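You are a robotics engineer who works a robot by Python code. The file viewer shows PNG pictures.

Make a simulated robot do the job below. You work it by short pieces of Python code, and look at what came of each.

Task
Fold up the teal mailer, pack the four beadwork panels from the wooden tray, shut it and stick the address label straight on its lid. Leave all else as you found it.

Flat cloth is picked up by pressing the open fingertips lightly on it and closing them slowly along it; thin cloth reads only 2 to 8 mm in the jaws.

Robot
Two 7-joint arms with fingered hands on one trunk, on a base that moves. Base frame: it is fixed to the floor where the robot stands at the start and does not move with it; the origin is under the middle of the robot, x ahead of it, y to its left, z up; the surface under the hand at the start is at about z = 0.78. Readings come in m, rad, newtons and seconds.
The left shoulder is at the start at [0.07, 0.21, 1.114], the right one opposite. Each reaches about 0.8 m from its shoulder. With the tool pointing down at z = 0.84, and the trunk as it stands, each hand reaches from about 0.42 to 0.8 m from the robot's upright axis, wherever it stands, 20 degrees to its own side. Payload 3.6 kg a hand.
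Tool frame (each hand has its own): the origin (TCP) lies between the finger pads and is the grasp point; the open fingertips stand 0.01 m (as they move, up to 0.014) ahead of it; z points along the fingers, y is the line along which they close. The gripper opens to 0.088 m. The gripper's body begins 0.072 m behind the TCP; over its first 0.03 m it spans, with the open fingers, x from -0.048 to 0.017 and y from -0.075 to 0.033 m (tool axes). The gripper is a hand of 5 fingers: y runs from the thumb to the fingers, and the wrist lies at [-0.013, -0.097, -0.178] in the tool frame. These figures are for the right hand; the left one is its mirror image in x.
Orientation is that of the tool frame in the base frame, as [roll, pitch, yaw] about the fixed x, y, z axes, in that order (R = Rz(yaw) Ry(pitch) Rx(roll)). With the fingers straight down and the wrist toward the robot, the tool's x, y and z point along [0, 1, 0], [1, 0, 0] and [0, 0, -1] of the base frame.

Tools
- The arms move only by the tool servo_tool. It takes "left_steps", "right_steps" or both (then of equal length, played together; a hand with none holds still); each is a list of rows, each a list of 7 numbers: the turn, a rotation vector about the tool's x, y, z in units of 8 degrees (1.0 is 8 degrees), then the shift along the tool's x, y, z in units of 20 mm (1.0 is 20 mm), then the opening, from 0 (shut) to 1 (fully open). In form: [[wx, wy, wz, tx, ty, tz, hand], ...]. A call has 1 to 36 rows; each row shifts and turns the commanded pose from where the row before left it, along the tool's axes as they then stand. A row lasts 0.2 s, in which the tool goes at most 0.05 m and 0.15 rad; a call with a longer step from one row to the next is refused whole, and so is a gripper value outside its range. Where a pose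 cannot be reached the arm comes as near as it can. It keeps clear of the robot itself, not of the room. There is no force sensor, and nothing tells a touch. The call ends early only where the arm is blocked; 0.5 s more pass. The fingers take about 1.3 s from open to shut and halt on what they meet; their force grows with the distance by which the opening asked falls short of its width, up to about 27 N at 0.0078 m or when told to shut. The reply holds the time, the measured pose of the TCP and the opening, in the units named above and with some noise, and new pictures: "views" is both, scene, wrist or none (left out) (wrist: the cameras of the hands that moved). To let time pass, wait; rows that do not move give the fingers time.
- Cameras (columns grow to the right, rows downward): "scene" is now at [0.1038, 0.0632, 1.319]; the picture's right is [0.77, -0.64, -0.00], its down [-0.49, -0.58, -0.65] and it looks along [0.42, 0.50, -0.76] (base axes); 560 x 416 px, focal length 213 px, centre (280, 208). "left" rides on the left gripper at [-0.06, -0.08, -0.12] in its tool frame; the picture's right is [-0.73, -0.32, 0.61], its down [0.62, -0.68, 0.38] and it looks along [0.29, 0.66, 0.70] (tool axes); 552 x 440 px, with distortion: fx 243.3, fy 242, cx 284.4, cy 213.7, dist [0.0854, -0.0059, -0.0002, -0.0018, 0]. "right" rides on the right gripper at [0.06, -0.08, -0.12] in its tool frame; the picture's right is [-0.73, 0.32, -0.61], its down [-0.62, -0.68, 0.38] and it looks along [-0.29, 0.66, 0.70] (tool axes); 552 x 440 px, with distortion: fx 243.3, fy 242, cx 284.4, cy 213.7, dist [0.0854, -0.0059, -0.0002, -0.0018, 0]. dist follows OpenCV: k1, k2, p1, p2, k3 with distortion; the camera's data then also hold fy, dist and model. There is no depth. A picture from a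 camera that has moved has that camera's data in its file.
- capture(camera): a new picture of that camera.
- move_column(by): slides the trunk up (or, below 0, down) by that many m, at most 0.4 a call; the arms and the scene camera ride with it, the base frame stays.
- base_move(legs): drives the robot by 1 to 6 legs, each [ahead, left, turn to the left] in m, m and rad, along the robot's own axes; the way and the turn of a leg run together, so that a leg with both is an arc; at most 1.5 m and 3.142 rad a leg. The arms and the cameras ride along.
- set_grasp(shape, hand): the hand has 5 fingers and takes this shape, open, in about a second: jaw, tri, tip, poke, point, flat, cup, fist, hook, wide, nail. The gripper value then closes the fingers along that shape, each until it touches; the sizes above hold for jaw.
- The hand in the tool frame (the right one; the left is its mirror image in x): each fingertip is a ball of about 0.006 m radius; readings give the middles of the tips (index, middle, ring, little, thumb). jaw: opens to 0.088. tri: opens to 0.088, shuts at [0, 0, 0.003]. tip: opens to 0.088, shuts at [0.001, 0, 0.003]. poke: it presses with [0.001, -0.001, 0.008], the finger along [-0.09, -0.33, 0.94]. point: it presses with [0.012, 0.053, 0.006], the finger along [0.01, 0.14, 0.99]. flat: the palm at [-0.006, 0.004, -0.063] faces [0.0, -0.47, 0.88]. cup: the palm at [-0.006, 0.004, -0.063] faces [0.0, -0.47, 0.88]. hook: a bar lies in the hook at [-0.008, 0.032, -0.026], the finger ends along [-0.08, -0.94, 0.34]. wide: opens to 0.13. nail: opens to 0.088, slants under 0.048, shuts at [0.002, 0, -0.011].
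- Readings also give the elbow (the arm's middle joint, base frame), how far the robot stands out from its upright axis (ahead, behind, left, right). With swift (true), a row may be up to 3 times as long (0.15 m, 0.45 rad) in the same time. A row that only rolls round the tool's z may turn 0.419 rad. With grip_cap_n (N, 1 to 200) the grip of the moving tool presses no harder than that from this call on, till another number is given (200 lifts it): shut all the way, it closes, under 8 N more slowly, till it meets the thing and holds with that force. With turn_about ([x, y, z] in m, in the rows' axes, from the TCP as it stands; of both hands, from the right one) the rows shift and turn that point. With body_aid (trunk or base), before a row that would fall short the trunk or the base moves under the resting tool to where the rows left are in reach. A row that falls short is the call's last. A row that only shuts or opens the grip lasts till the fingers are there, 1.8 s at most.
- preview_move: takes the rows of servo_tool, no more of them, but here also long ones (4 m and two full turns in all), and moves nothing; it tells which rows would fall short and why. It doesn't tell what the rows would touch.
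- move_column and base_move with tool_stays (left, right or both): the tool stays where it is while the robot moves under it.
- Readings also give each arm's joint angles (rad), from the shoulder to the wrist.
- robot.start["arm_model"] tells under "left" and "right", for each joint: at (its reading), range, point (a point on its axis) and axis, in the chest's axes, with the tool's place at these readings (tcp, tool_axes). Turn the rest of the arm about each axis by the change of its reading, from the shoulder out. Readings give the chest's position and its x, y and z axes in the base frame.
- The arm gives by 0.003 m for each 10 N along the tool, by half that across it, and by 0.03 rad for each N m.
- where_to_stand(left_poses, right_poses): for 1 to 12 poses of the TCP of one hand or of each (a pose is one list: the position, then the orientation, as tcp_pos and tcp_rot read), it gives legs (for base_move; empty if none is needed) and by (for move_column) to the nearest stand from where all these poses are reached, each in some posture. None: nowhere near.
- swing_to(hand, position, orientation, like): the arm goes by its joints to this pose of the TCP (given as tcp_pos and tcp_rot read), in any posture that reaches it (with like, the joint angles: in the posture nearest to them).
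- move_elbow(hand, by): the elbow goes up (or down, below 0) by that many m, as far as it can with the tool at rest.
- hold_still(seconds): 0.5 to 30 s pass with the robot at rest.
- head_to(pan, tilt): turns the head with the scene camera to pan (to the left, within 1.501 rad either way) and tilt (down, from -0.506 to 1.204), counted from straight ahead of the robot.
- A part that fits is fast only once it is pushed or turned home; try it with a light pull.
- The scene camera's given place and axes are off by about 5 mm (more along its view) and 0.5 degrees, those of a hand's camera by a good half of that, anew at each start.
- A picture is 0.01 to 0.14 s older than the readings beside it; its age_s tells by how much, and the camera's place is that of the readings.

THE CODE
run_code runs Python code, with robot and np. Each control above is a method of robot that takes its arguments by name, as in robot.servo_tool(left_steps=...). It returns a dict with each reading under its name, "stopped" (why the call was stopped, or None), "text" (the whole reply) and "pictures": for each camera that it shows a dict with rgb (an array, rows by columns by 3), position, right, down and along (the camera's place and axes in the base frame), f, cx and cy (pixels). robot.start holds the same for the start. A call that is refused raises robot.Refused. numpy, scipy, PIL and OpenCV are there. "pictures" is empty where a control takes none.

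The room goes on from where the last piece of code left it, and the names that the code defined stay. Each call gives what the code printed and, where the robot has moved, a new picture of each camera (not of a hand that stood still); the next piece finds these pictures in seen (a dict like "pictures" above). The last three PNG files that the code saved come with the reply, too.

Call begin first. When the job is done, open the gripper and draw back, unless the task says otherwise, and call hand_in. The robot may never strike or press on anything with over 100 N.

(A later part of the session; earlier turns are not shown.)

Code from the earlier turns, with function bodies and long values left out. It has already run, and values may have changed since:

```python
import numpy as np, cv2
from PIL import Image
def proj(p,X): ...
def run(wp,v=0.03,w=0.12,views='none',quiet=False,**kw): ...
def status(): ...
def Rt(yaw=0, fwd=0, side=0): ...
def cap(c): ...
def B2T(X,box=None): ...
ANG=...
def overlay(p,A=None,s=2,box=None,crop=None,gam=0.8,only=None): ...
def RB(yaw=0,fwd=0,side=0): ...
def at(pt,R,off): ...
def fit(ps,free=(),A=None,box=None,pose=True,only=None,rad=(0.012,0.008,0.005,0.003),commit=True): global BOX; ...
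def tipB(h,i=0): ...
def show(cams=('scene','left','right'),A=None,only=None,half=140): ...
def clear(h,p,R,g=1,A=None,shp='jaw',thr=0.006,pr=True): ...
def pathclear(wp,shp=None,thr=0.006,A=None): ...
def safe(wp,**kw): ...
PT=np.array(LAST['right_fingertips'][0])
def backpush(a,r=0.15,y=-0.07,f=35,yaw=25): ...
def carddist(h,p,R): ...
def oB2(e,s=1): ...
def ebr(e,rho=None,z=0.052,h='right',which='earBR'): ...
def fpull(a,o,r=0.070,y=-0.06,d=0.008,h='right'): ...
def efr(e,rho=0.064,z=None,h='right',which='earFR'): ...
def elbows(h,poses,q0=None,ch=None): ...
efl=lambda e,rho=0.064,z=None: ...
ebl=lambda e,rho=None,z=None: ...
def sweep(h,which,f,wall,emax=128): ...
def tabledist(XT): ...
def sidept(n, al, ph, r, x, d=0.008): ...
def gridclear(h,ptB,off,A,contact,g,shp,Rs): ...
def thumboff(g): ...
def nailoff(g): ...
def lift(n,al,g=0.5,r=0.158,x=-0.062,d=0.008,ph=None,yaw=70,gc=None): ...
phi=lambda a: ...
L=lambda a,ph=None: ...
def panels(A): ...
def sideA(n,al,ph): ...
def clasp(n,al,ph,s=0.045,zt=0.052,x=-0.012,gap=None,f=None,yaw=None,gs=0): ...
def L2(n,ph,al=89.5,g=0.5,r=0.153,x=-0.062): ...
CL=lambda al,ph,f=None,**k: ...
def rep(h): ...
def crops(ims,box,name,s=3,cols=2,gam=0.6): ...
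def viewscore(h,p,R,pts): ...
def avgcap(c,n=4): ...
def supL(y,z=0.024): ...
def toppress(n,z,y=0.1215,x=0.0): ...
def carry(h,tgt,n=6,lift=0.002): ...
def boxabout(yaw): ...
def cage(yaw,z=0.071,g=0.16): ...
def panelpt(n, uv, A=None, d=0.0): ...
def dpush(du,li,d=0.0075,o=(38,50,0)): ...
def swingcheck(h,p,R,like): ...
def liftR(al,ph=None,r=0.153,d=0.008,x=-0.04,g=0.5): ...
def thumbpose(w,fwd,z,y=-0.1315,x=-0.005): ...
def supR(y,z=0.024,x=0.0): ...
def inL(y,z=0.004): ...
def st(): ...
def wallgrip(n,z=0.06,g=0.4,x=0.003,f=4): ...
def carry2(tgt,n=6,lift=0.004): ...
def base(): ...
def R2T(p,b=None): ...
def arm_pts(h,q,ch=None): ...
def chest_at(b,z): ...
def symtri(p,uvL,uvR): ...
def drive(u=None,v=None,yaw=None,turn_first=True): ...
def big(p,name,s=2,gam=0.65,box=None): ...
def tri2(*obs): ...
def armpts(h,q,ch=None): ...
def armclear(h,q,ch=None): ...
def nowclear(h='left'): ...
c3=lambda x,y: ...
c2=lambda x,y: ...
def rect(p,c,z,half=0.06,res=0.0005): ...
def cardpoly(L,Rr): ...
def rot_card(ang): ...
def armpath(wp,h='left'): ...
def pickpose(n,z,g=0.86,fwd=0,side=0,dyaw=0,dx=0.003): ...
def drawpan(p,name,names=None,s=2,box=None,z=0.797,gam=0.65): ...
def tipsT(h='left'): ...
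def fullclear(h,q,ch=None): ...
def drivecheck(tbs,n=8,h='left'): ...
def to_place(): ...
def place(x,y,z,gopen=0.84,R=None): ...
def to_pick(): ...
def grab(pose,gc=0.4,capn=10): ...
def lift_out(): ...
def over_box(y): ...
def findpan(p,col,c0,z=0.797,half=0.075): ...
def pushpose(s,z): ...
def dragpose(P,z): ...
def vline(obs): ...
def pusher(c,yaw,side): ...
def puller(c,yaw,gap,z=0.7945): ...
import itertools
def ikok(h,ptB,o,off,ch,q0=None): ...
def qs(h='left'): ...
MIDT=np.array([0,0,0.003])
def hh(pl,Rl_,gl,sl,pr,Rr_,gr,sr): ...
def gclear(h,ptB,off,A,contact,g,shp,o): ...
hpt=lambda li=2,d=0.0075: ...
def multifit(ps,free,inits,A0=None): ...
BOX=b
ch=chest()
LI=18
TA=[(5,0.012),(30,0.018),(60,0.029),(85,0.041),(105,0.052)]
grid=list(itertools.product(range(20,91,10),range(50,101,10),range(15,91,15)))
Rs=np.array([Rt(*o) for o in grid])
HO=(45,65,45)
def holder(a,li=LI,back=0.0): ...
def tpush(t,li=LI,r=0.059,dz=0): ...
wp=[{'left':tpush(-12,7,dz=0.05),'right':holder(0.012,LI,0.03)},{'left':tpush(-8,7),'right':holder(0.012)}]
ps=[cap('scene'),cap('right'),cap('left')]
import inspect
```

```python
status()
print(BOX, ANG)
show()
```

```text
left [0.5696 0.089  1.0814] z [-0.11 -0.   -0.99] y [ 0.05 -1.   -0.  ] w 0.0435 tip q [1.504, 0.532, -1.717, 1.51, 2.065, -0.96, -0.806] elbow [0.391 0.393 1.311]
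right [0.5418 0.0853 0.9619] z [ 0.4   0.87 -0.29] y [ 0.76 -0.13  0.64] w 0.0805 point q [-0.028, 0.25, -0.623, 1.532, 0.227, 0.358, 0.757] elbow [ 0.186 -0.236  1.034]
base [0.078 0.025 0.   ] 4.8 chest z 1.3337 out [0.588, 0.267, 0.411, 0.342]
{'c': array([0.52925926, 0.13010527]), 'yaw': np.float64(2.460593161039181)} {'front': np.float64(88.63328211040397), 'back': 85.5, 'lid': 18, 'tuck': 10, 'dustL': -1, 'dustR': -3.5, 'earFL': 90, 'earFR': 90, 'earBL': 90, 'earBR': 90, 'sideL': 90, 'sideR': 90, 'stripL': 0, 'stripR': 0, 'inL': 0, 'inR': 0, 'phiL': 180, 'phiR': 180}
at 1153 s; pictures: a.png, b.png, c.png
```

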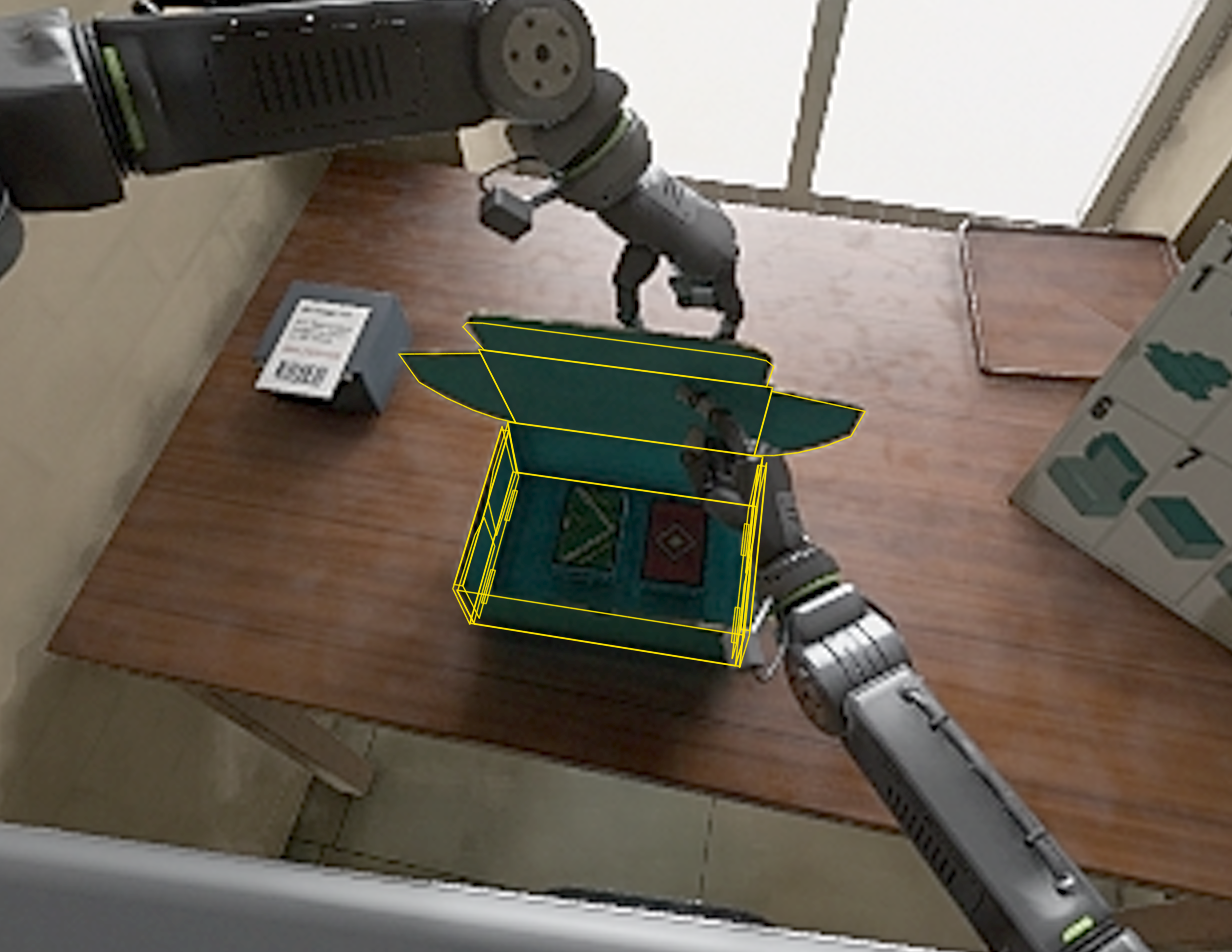

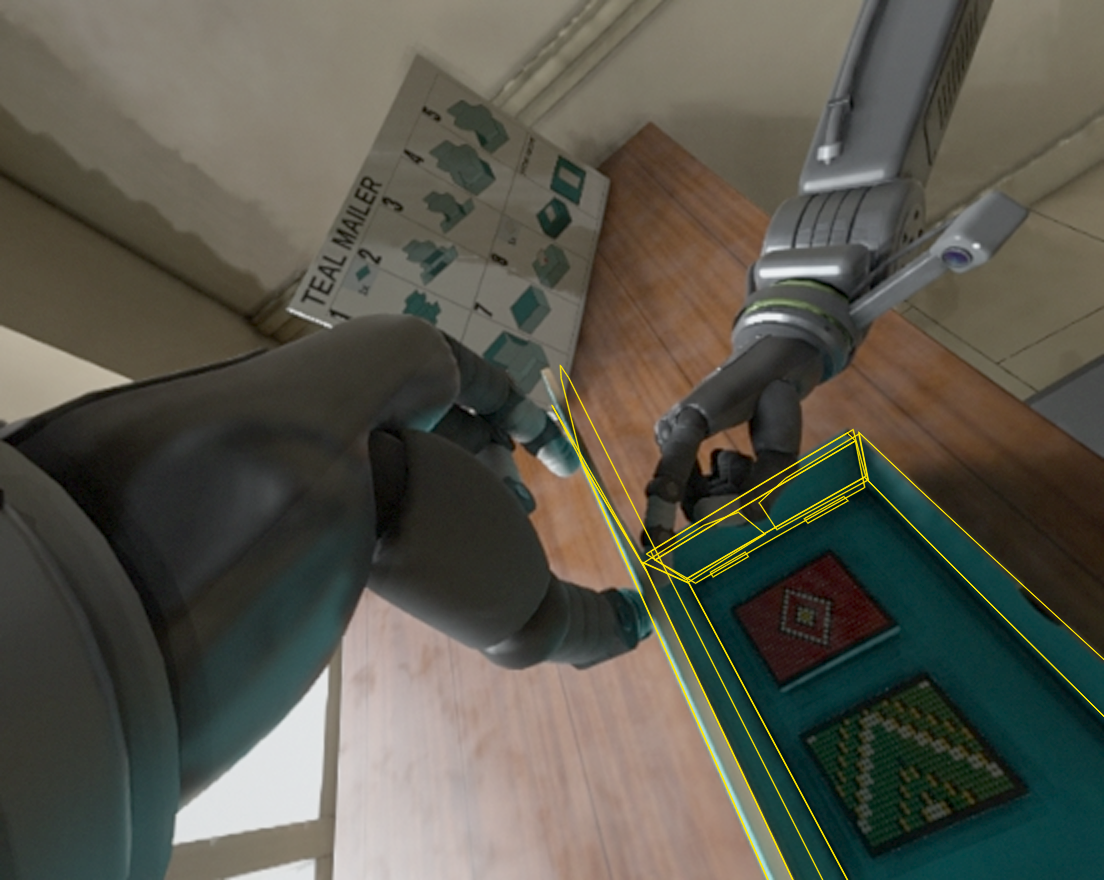

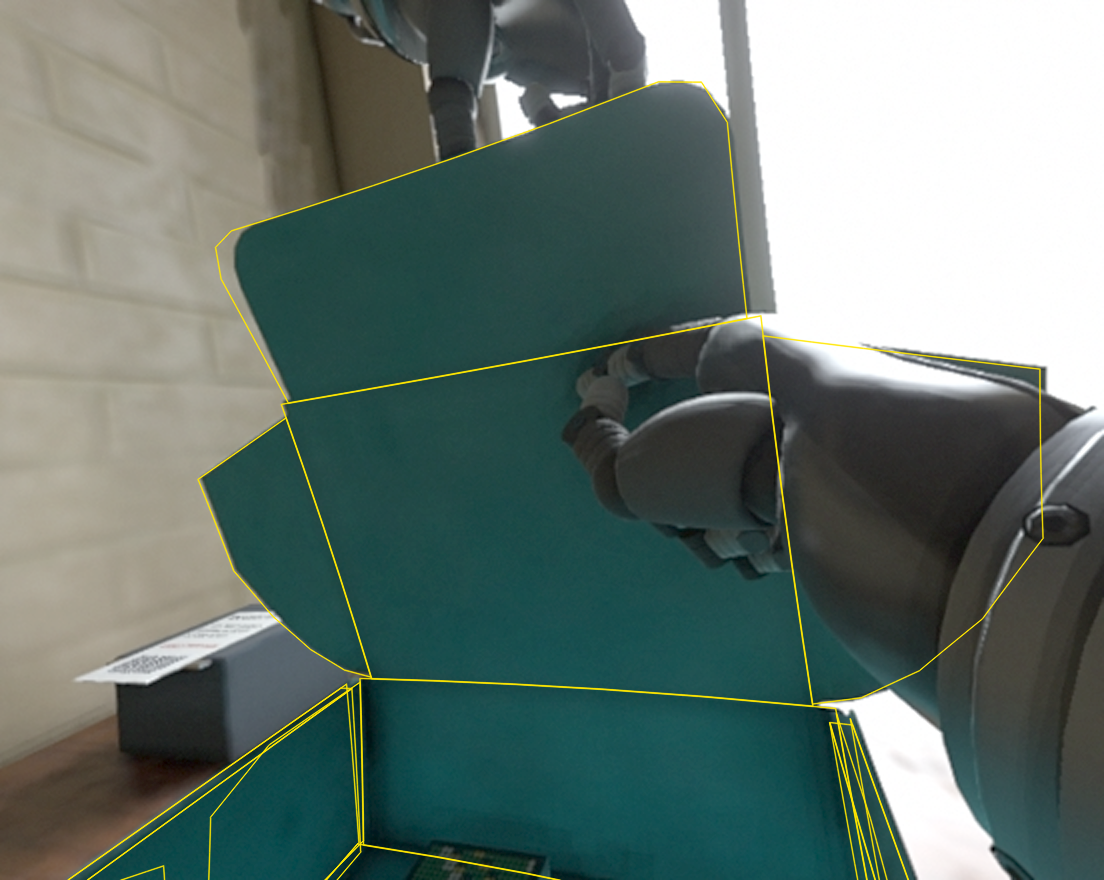

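```python
TA=[(5,.012),(30,.018),(60,.029),(85,.041),(105,.052)]
def ta(t): return float(np.interp(t,[x[0] for x in TA],[x[1] for x in TA]))
wp=[{'left':tpush(t),'right':holder(ta(t)*0.9)} for t in (18,26,34,45)]
r=safe(wp,v=0.012)
ps=[cap(c) for c in('scene','left','right')]
a,b=fit(ps,['back','lid','tuck'],A=dict(tuck=42),commit=False)
show(A=dict(tuck=45))
```

```text
left at [0.5392 0.0881 1.0616] err mm [ 3.6 -2.2  1.1] deg [ 0.3  0.  -0.1] w 0.0443
right at [0.5422 0.0848 0.9534] err mm [-2.5  0.2 -1. ] deg [ 0.1 -0.5  0. ] w 0.0805
fit [0.5339 0.1305] 2.28 {'back': np.float64(85.4), 'lid': np.float64(21.2), 'tuck': np.float64(33.2)} n [293, 129, 100] med 0.53
at 1155 s; pictures: scene, right, left, a.png, b.png, c.png
```

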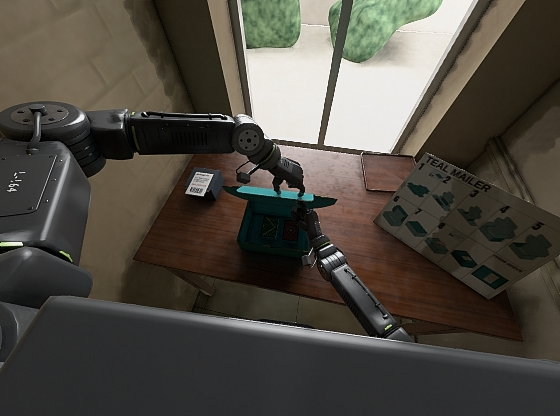

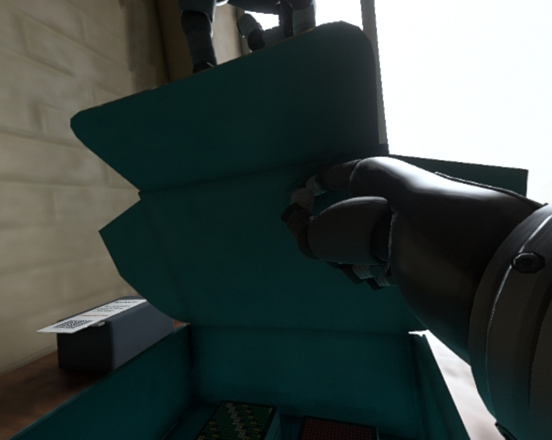

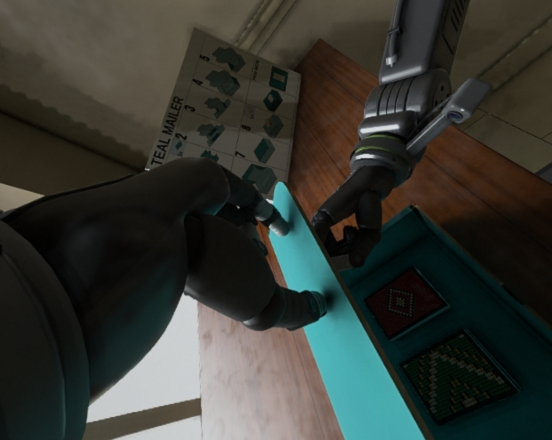

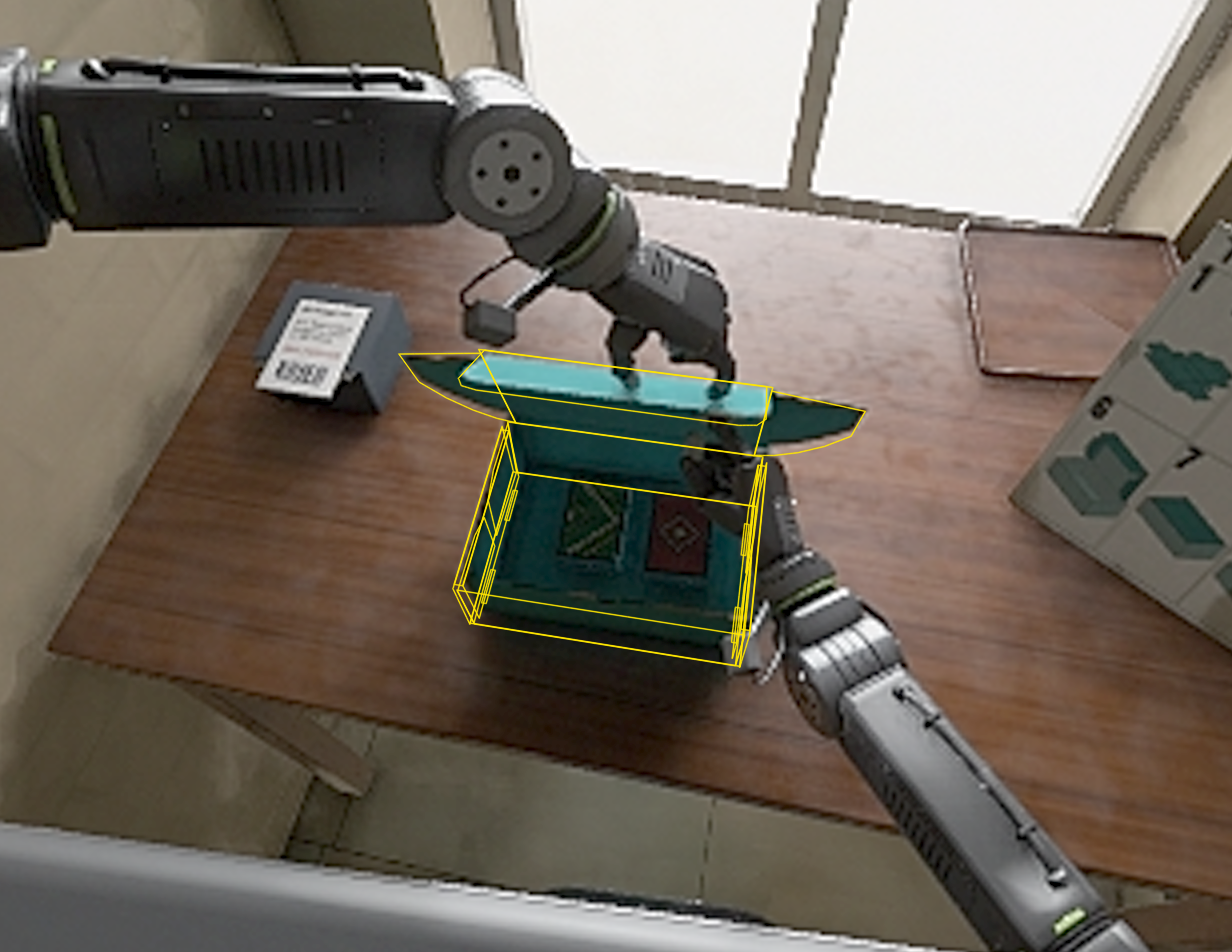

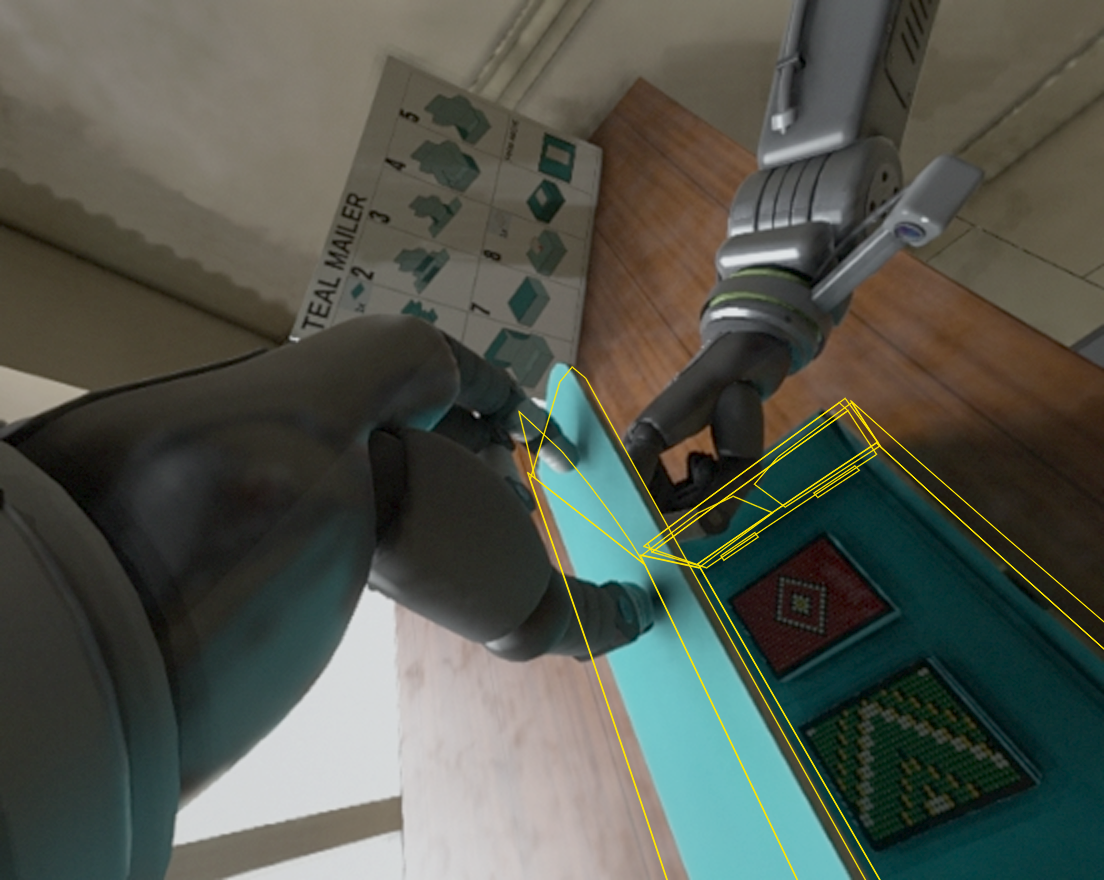

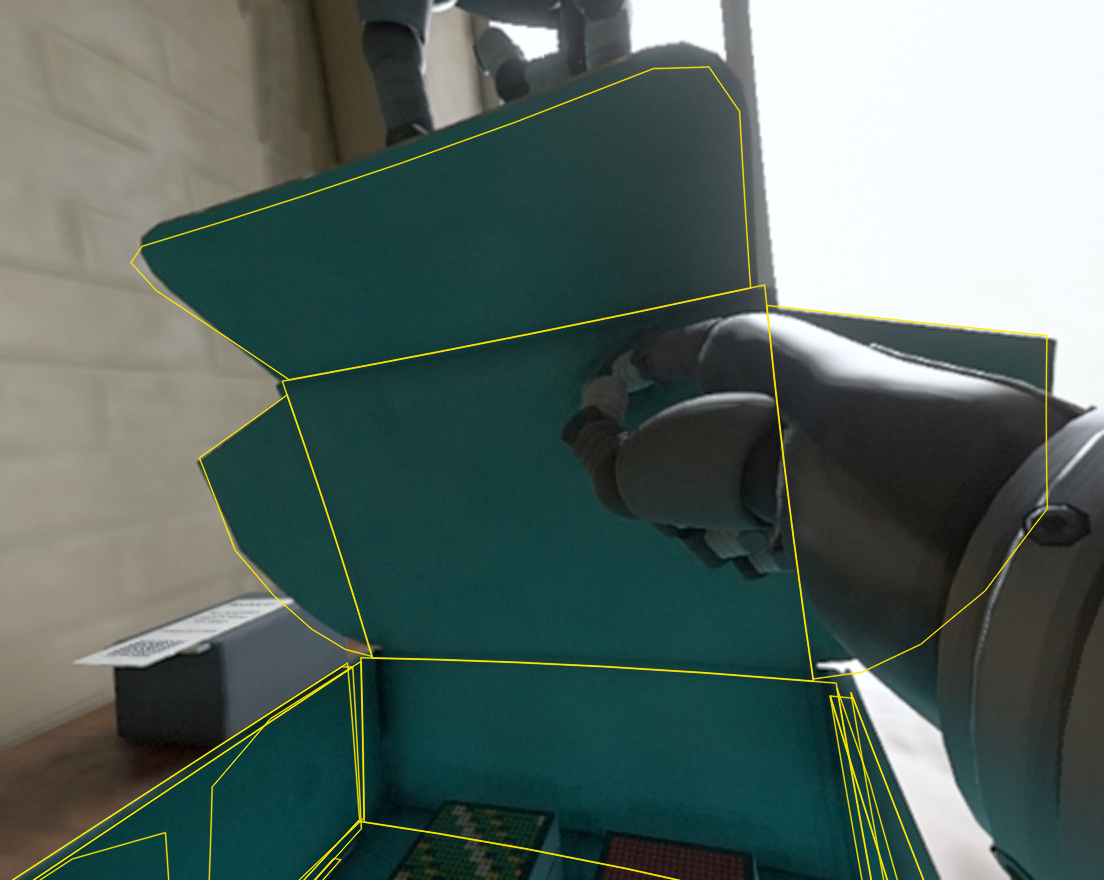

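```python
wp=[{'left':tpush(t),'right':holder(ta(t)*0.88)} for t in (53,61,69,78)]
r=safe(wp,v=0.012)
ps=[cap(c) for c in('scene','left','right')]
a,b=multifit(ps,['back','lid','tuck'],[(dict(tuck=t,lid=l),dict(c=np.array([x,0.1305]),yaw=2.3)) for t,l,x in[(68,21,0.535),(62,25,0.545),(72,20,0.54)]])
def show2(ps,a,b,half=140,only=None):
    for p,n in zip(ps,'abc'):
        if p['name']=='scene':
            u,v=proj(p,B2T([0.03,0,0.11]));u=int(np.clip(u,half*1.1,560-half*1.1));v=int(np.clip(v,half*0.85,416-half*0.85))
            Image.fromarray(overlay(p,a,4,box=b,crop=(u-half*1.1,v-half*0.85,u+half*1.1,v+half*0.85),only=only,gam=0.65)).save(n+'.png')
        else: Image.fromarray(overlay(p,a,2,box=b,only=only,gam=0.65)).save(n+'.png')
show2(ps,a,b)
```

```text
left at [0.5256 0.0875 1.0322] err mm [ 2.9 -2.3  2.9] deg [ 0.1 -0.   0.1] w 0.0444
right at [0.5473 0.0847 0.941 ] err mm [-0.2 -0.1 -1.8] deg [-0.1  0.1  0. ] w 0.0
fit [0.5482 0.127 ] 4.88 {'back': (75.0), 'lid': (43.2), 'tuck': (45.2)} n [143, 40, 104] med 0.48
fit [0.5481 0.1269] 4.89 {'back': (74.9), 'lid': (43.2), 'tuck': (45.2)} n [136, 40, 102] med 0.51
fit [0.5346 0.1256] 5.02 {'back': (68.9), 'lid': (47.2), 'tuck': (47.3)} n [110, 36, 94] med 0.38
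at 1157 s; pictures: scene, right, left, a.png, b.png, c.png
```

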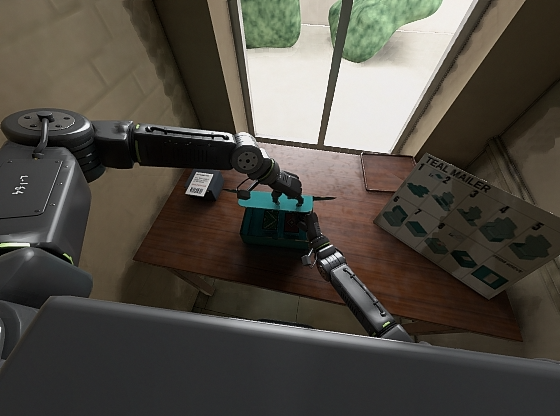

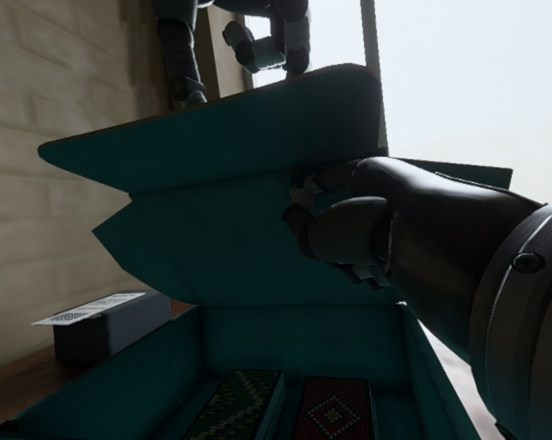

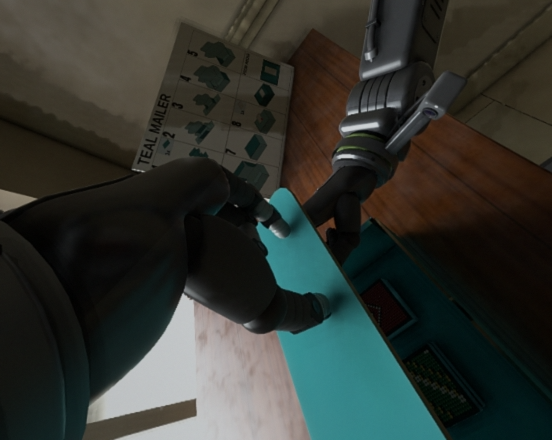

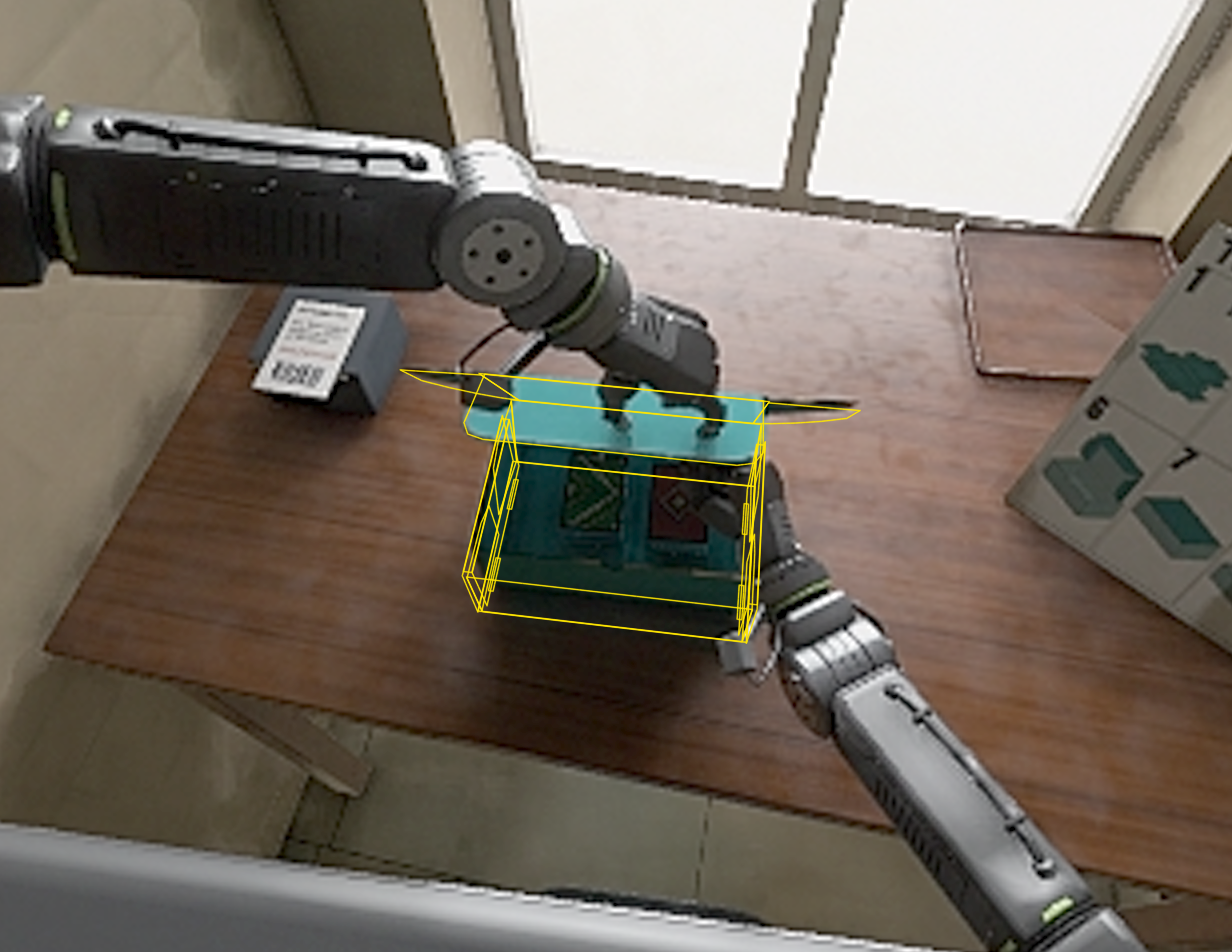

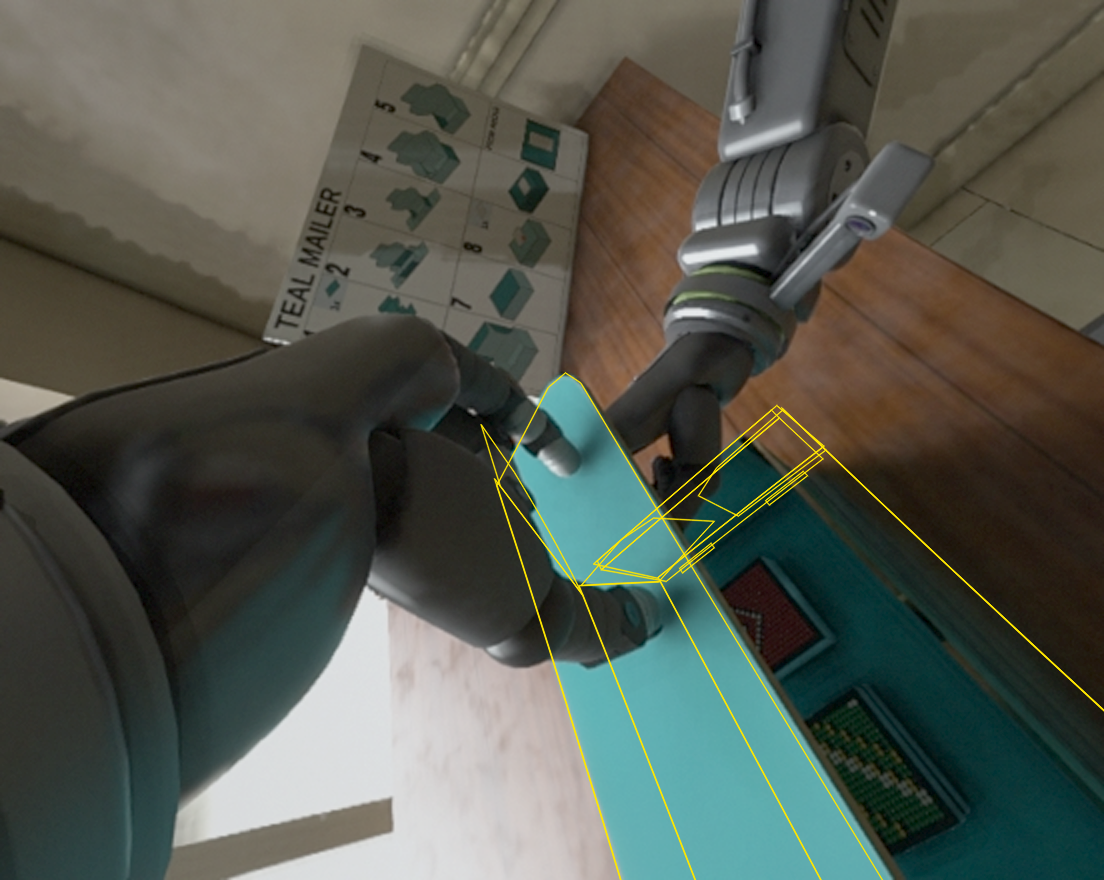

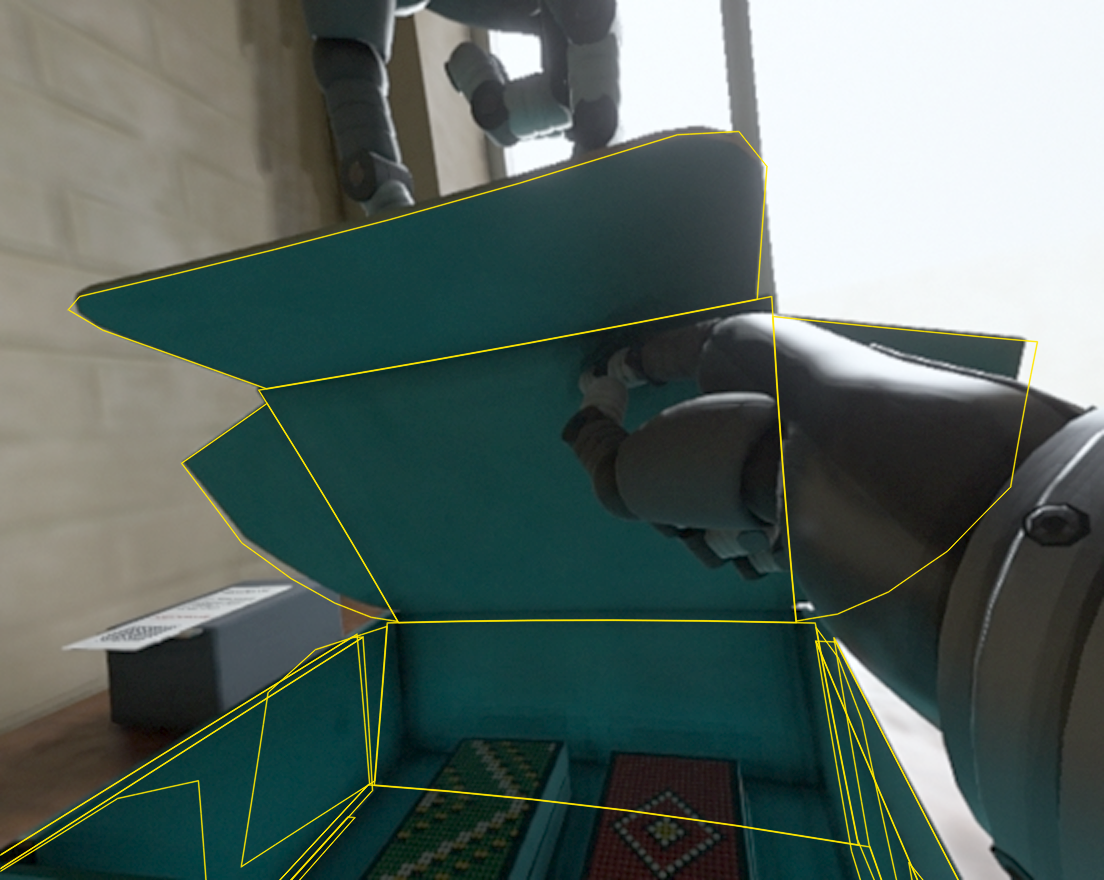

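```python
wp=[{'left':tpush(t),'right':holder(ta(t)*0.88)} for t in (69,61,53)]+[{'left':tpush(t,dz=d),'right':holder(ta(53)*0.88,back=bk)} for t,d,bk in ((45,0.002,0.003),(34,0.005,0.008),(24,0.01,0.016),(15,0.02,0.03))]
r=safe(wp,v=0.008)
ps=[cap(c) for c in('scene','left','right')]
a,b=multifit(ps,['back','lid','tuck'],[(dict(tuck=t,lid=l),dict(c=np.array([x,0.129]),yaw=3.5)) for t,l,x in[(25,25,0.535),(28,25,0.545),(25,20,0.54),(25,28,0.555)]])
show2(ps,a,b)
```

```text
left at [0.564  0.089  1.0979] err mm [ 3.1 -2.4 -0.8] deg [0.  0.3 0.1] w 0.0439
right at [0.5346 0.0574 0.9608] err mm [ 1.2 -1.1 -0.5] deg [ 0.1 -0.2 -0.1] w 0.0
fit [0.5499 0.1271] 4.17 {'back': (77.1), 'lid': (37.2), 'tuck': (24.5)} n [114, 34, 74] med 0.4
fit [0.5499 0.1273] 3.14 {'back': (91.0), 'lid': (16.8), 'tuck': (31.1)} n [119, 39, 63] med 0.56
fit [0.55   0.1271] 3.45 {'back': (90.8), 'lid': (17.1), 'tuck': (28.6)} n [115, 43, 63] med 0.54
at 1160 s; pictures: scene, right, left, a.png, b.png, c.png
```

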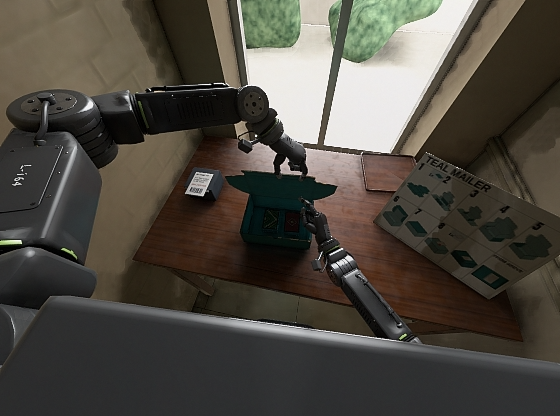

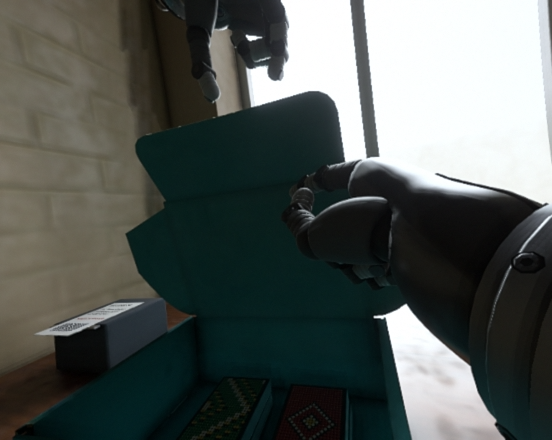

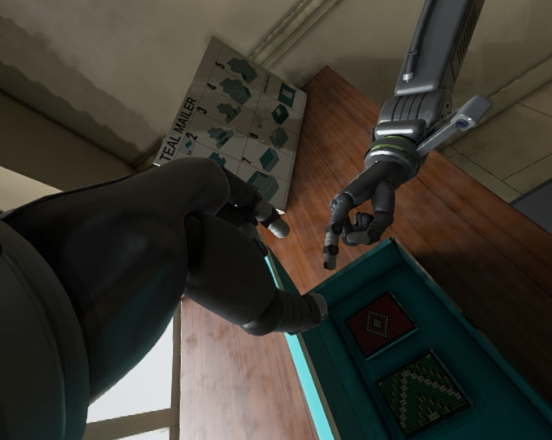

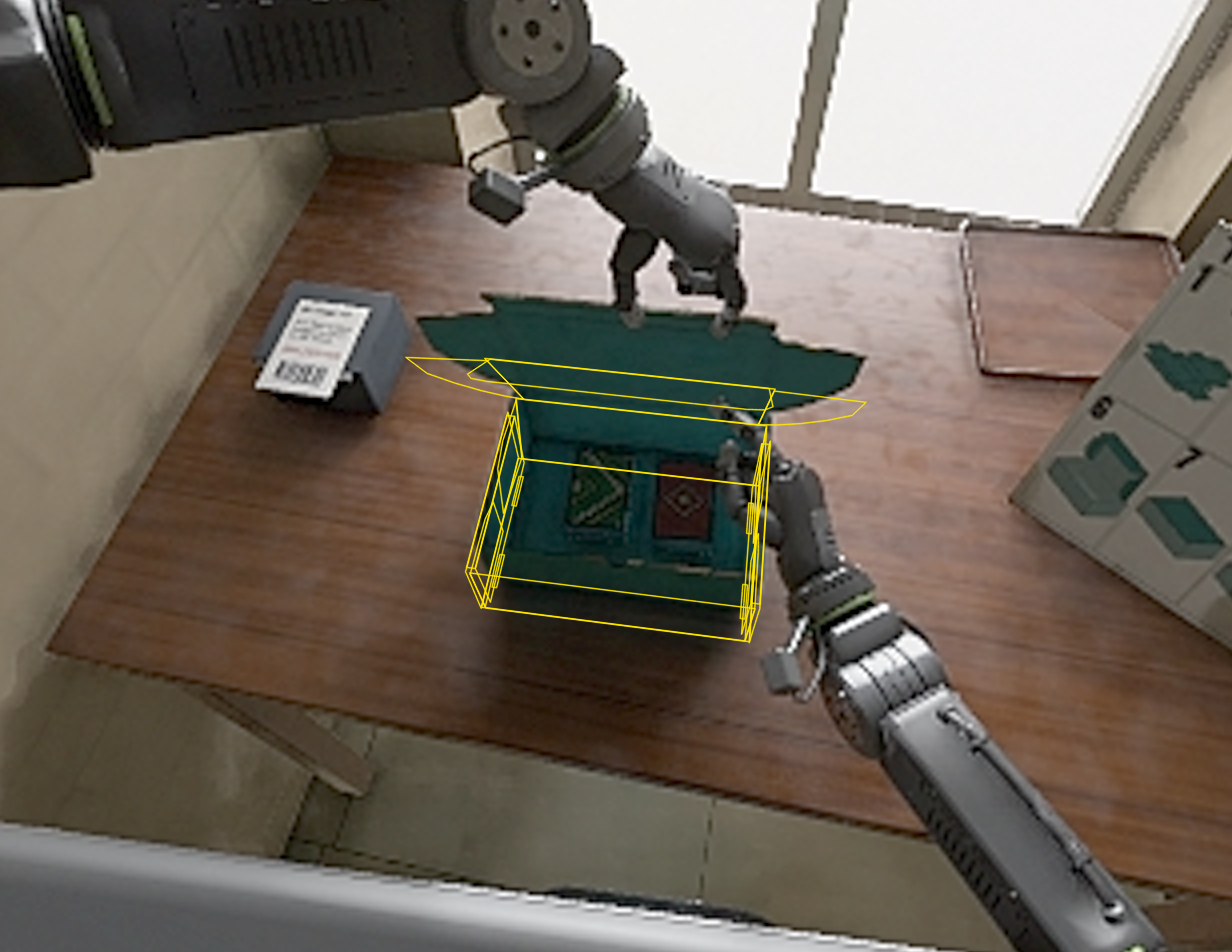

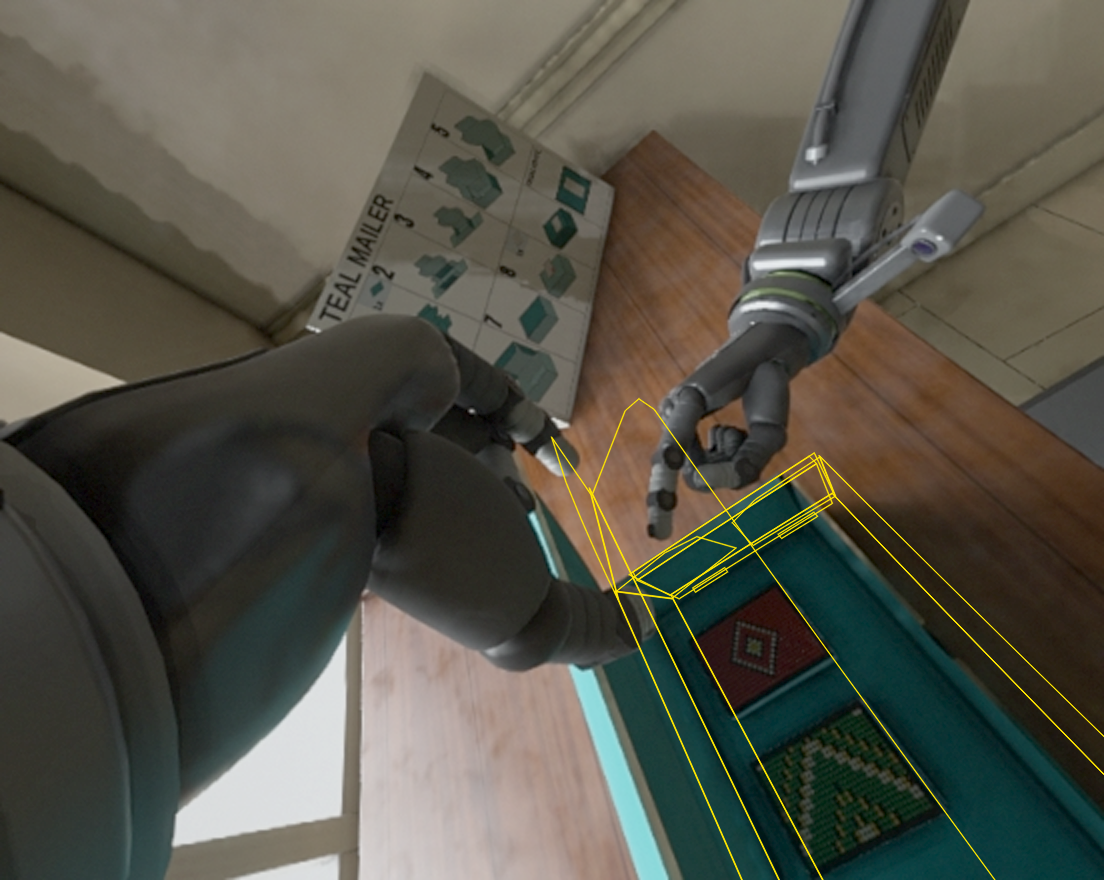

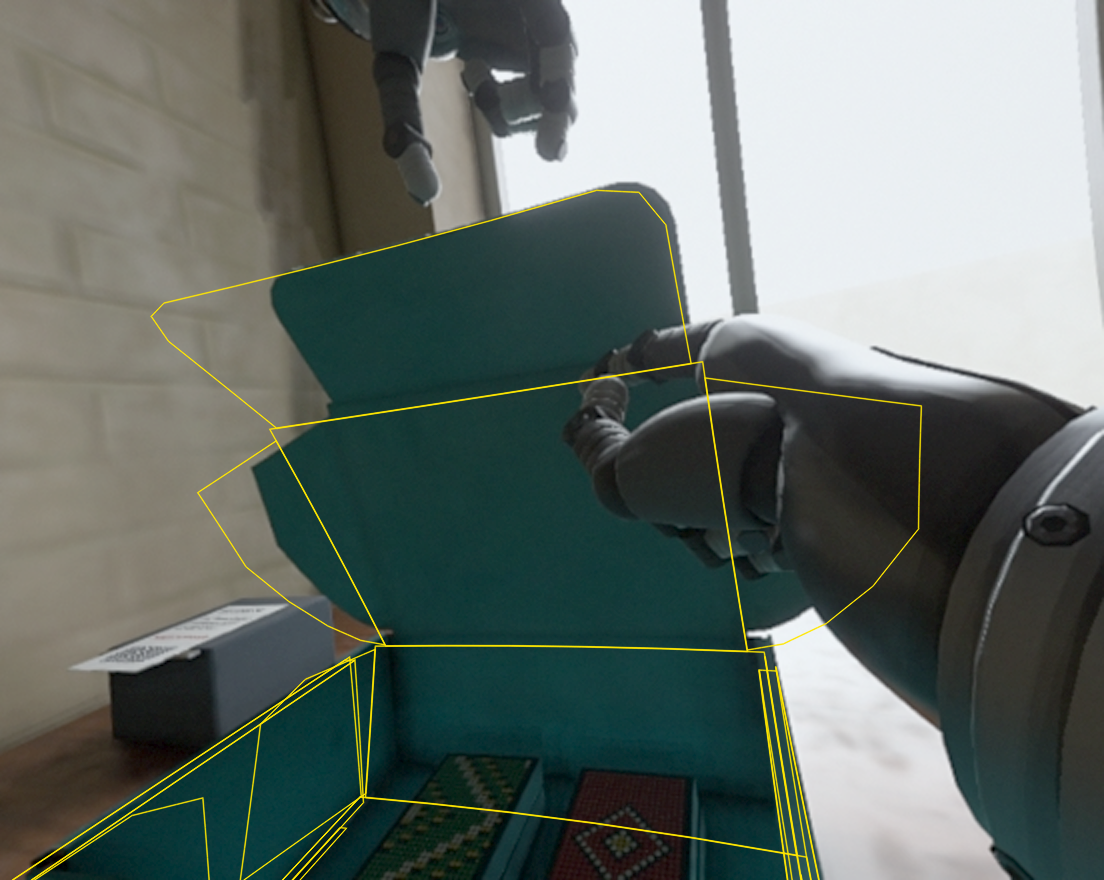

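```python
a,b=multifit(ps,['back','lid','tuck'],[(dict(tuck=t,lid=l),dict(c=np.array([x,y]),yaw=yw)) for t,l,x,y,yw in[(25,18,0.575,0.125,4),(20,20,0.585,0.125,3),(25,15,0.565,0.125,5),(25,22,0.58,0.128,2)]])
show2(ps,a,b)
```

```text
fit [0.5806 0.1295] 4.46 {'back': (90.2), 'lid': (13.2), 'tuck': (19.0)} n [256, 119, 128] med 0.38
fit [0.5762 0.1289] 4.34 {'back': (87.4), 'lid': (15.9), 'tuck': (19.2)} n [221, 153, 120] med 0.4
fit [0.5767 0.1291] 4.07 {'back': (88.6), 'lid': (14.5), 'tuck': (18.5)} n [229, 142, 123] med 0.46
at 1160 s; pictures: a.png, b.png, c.png
```

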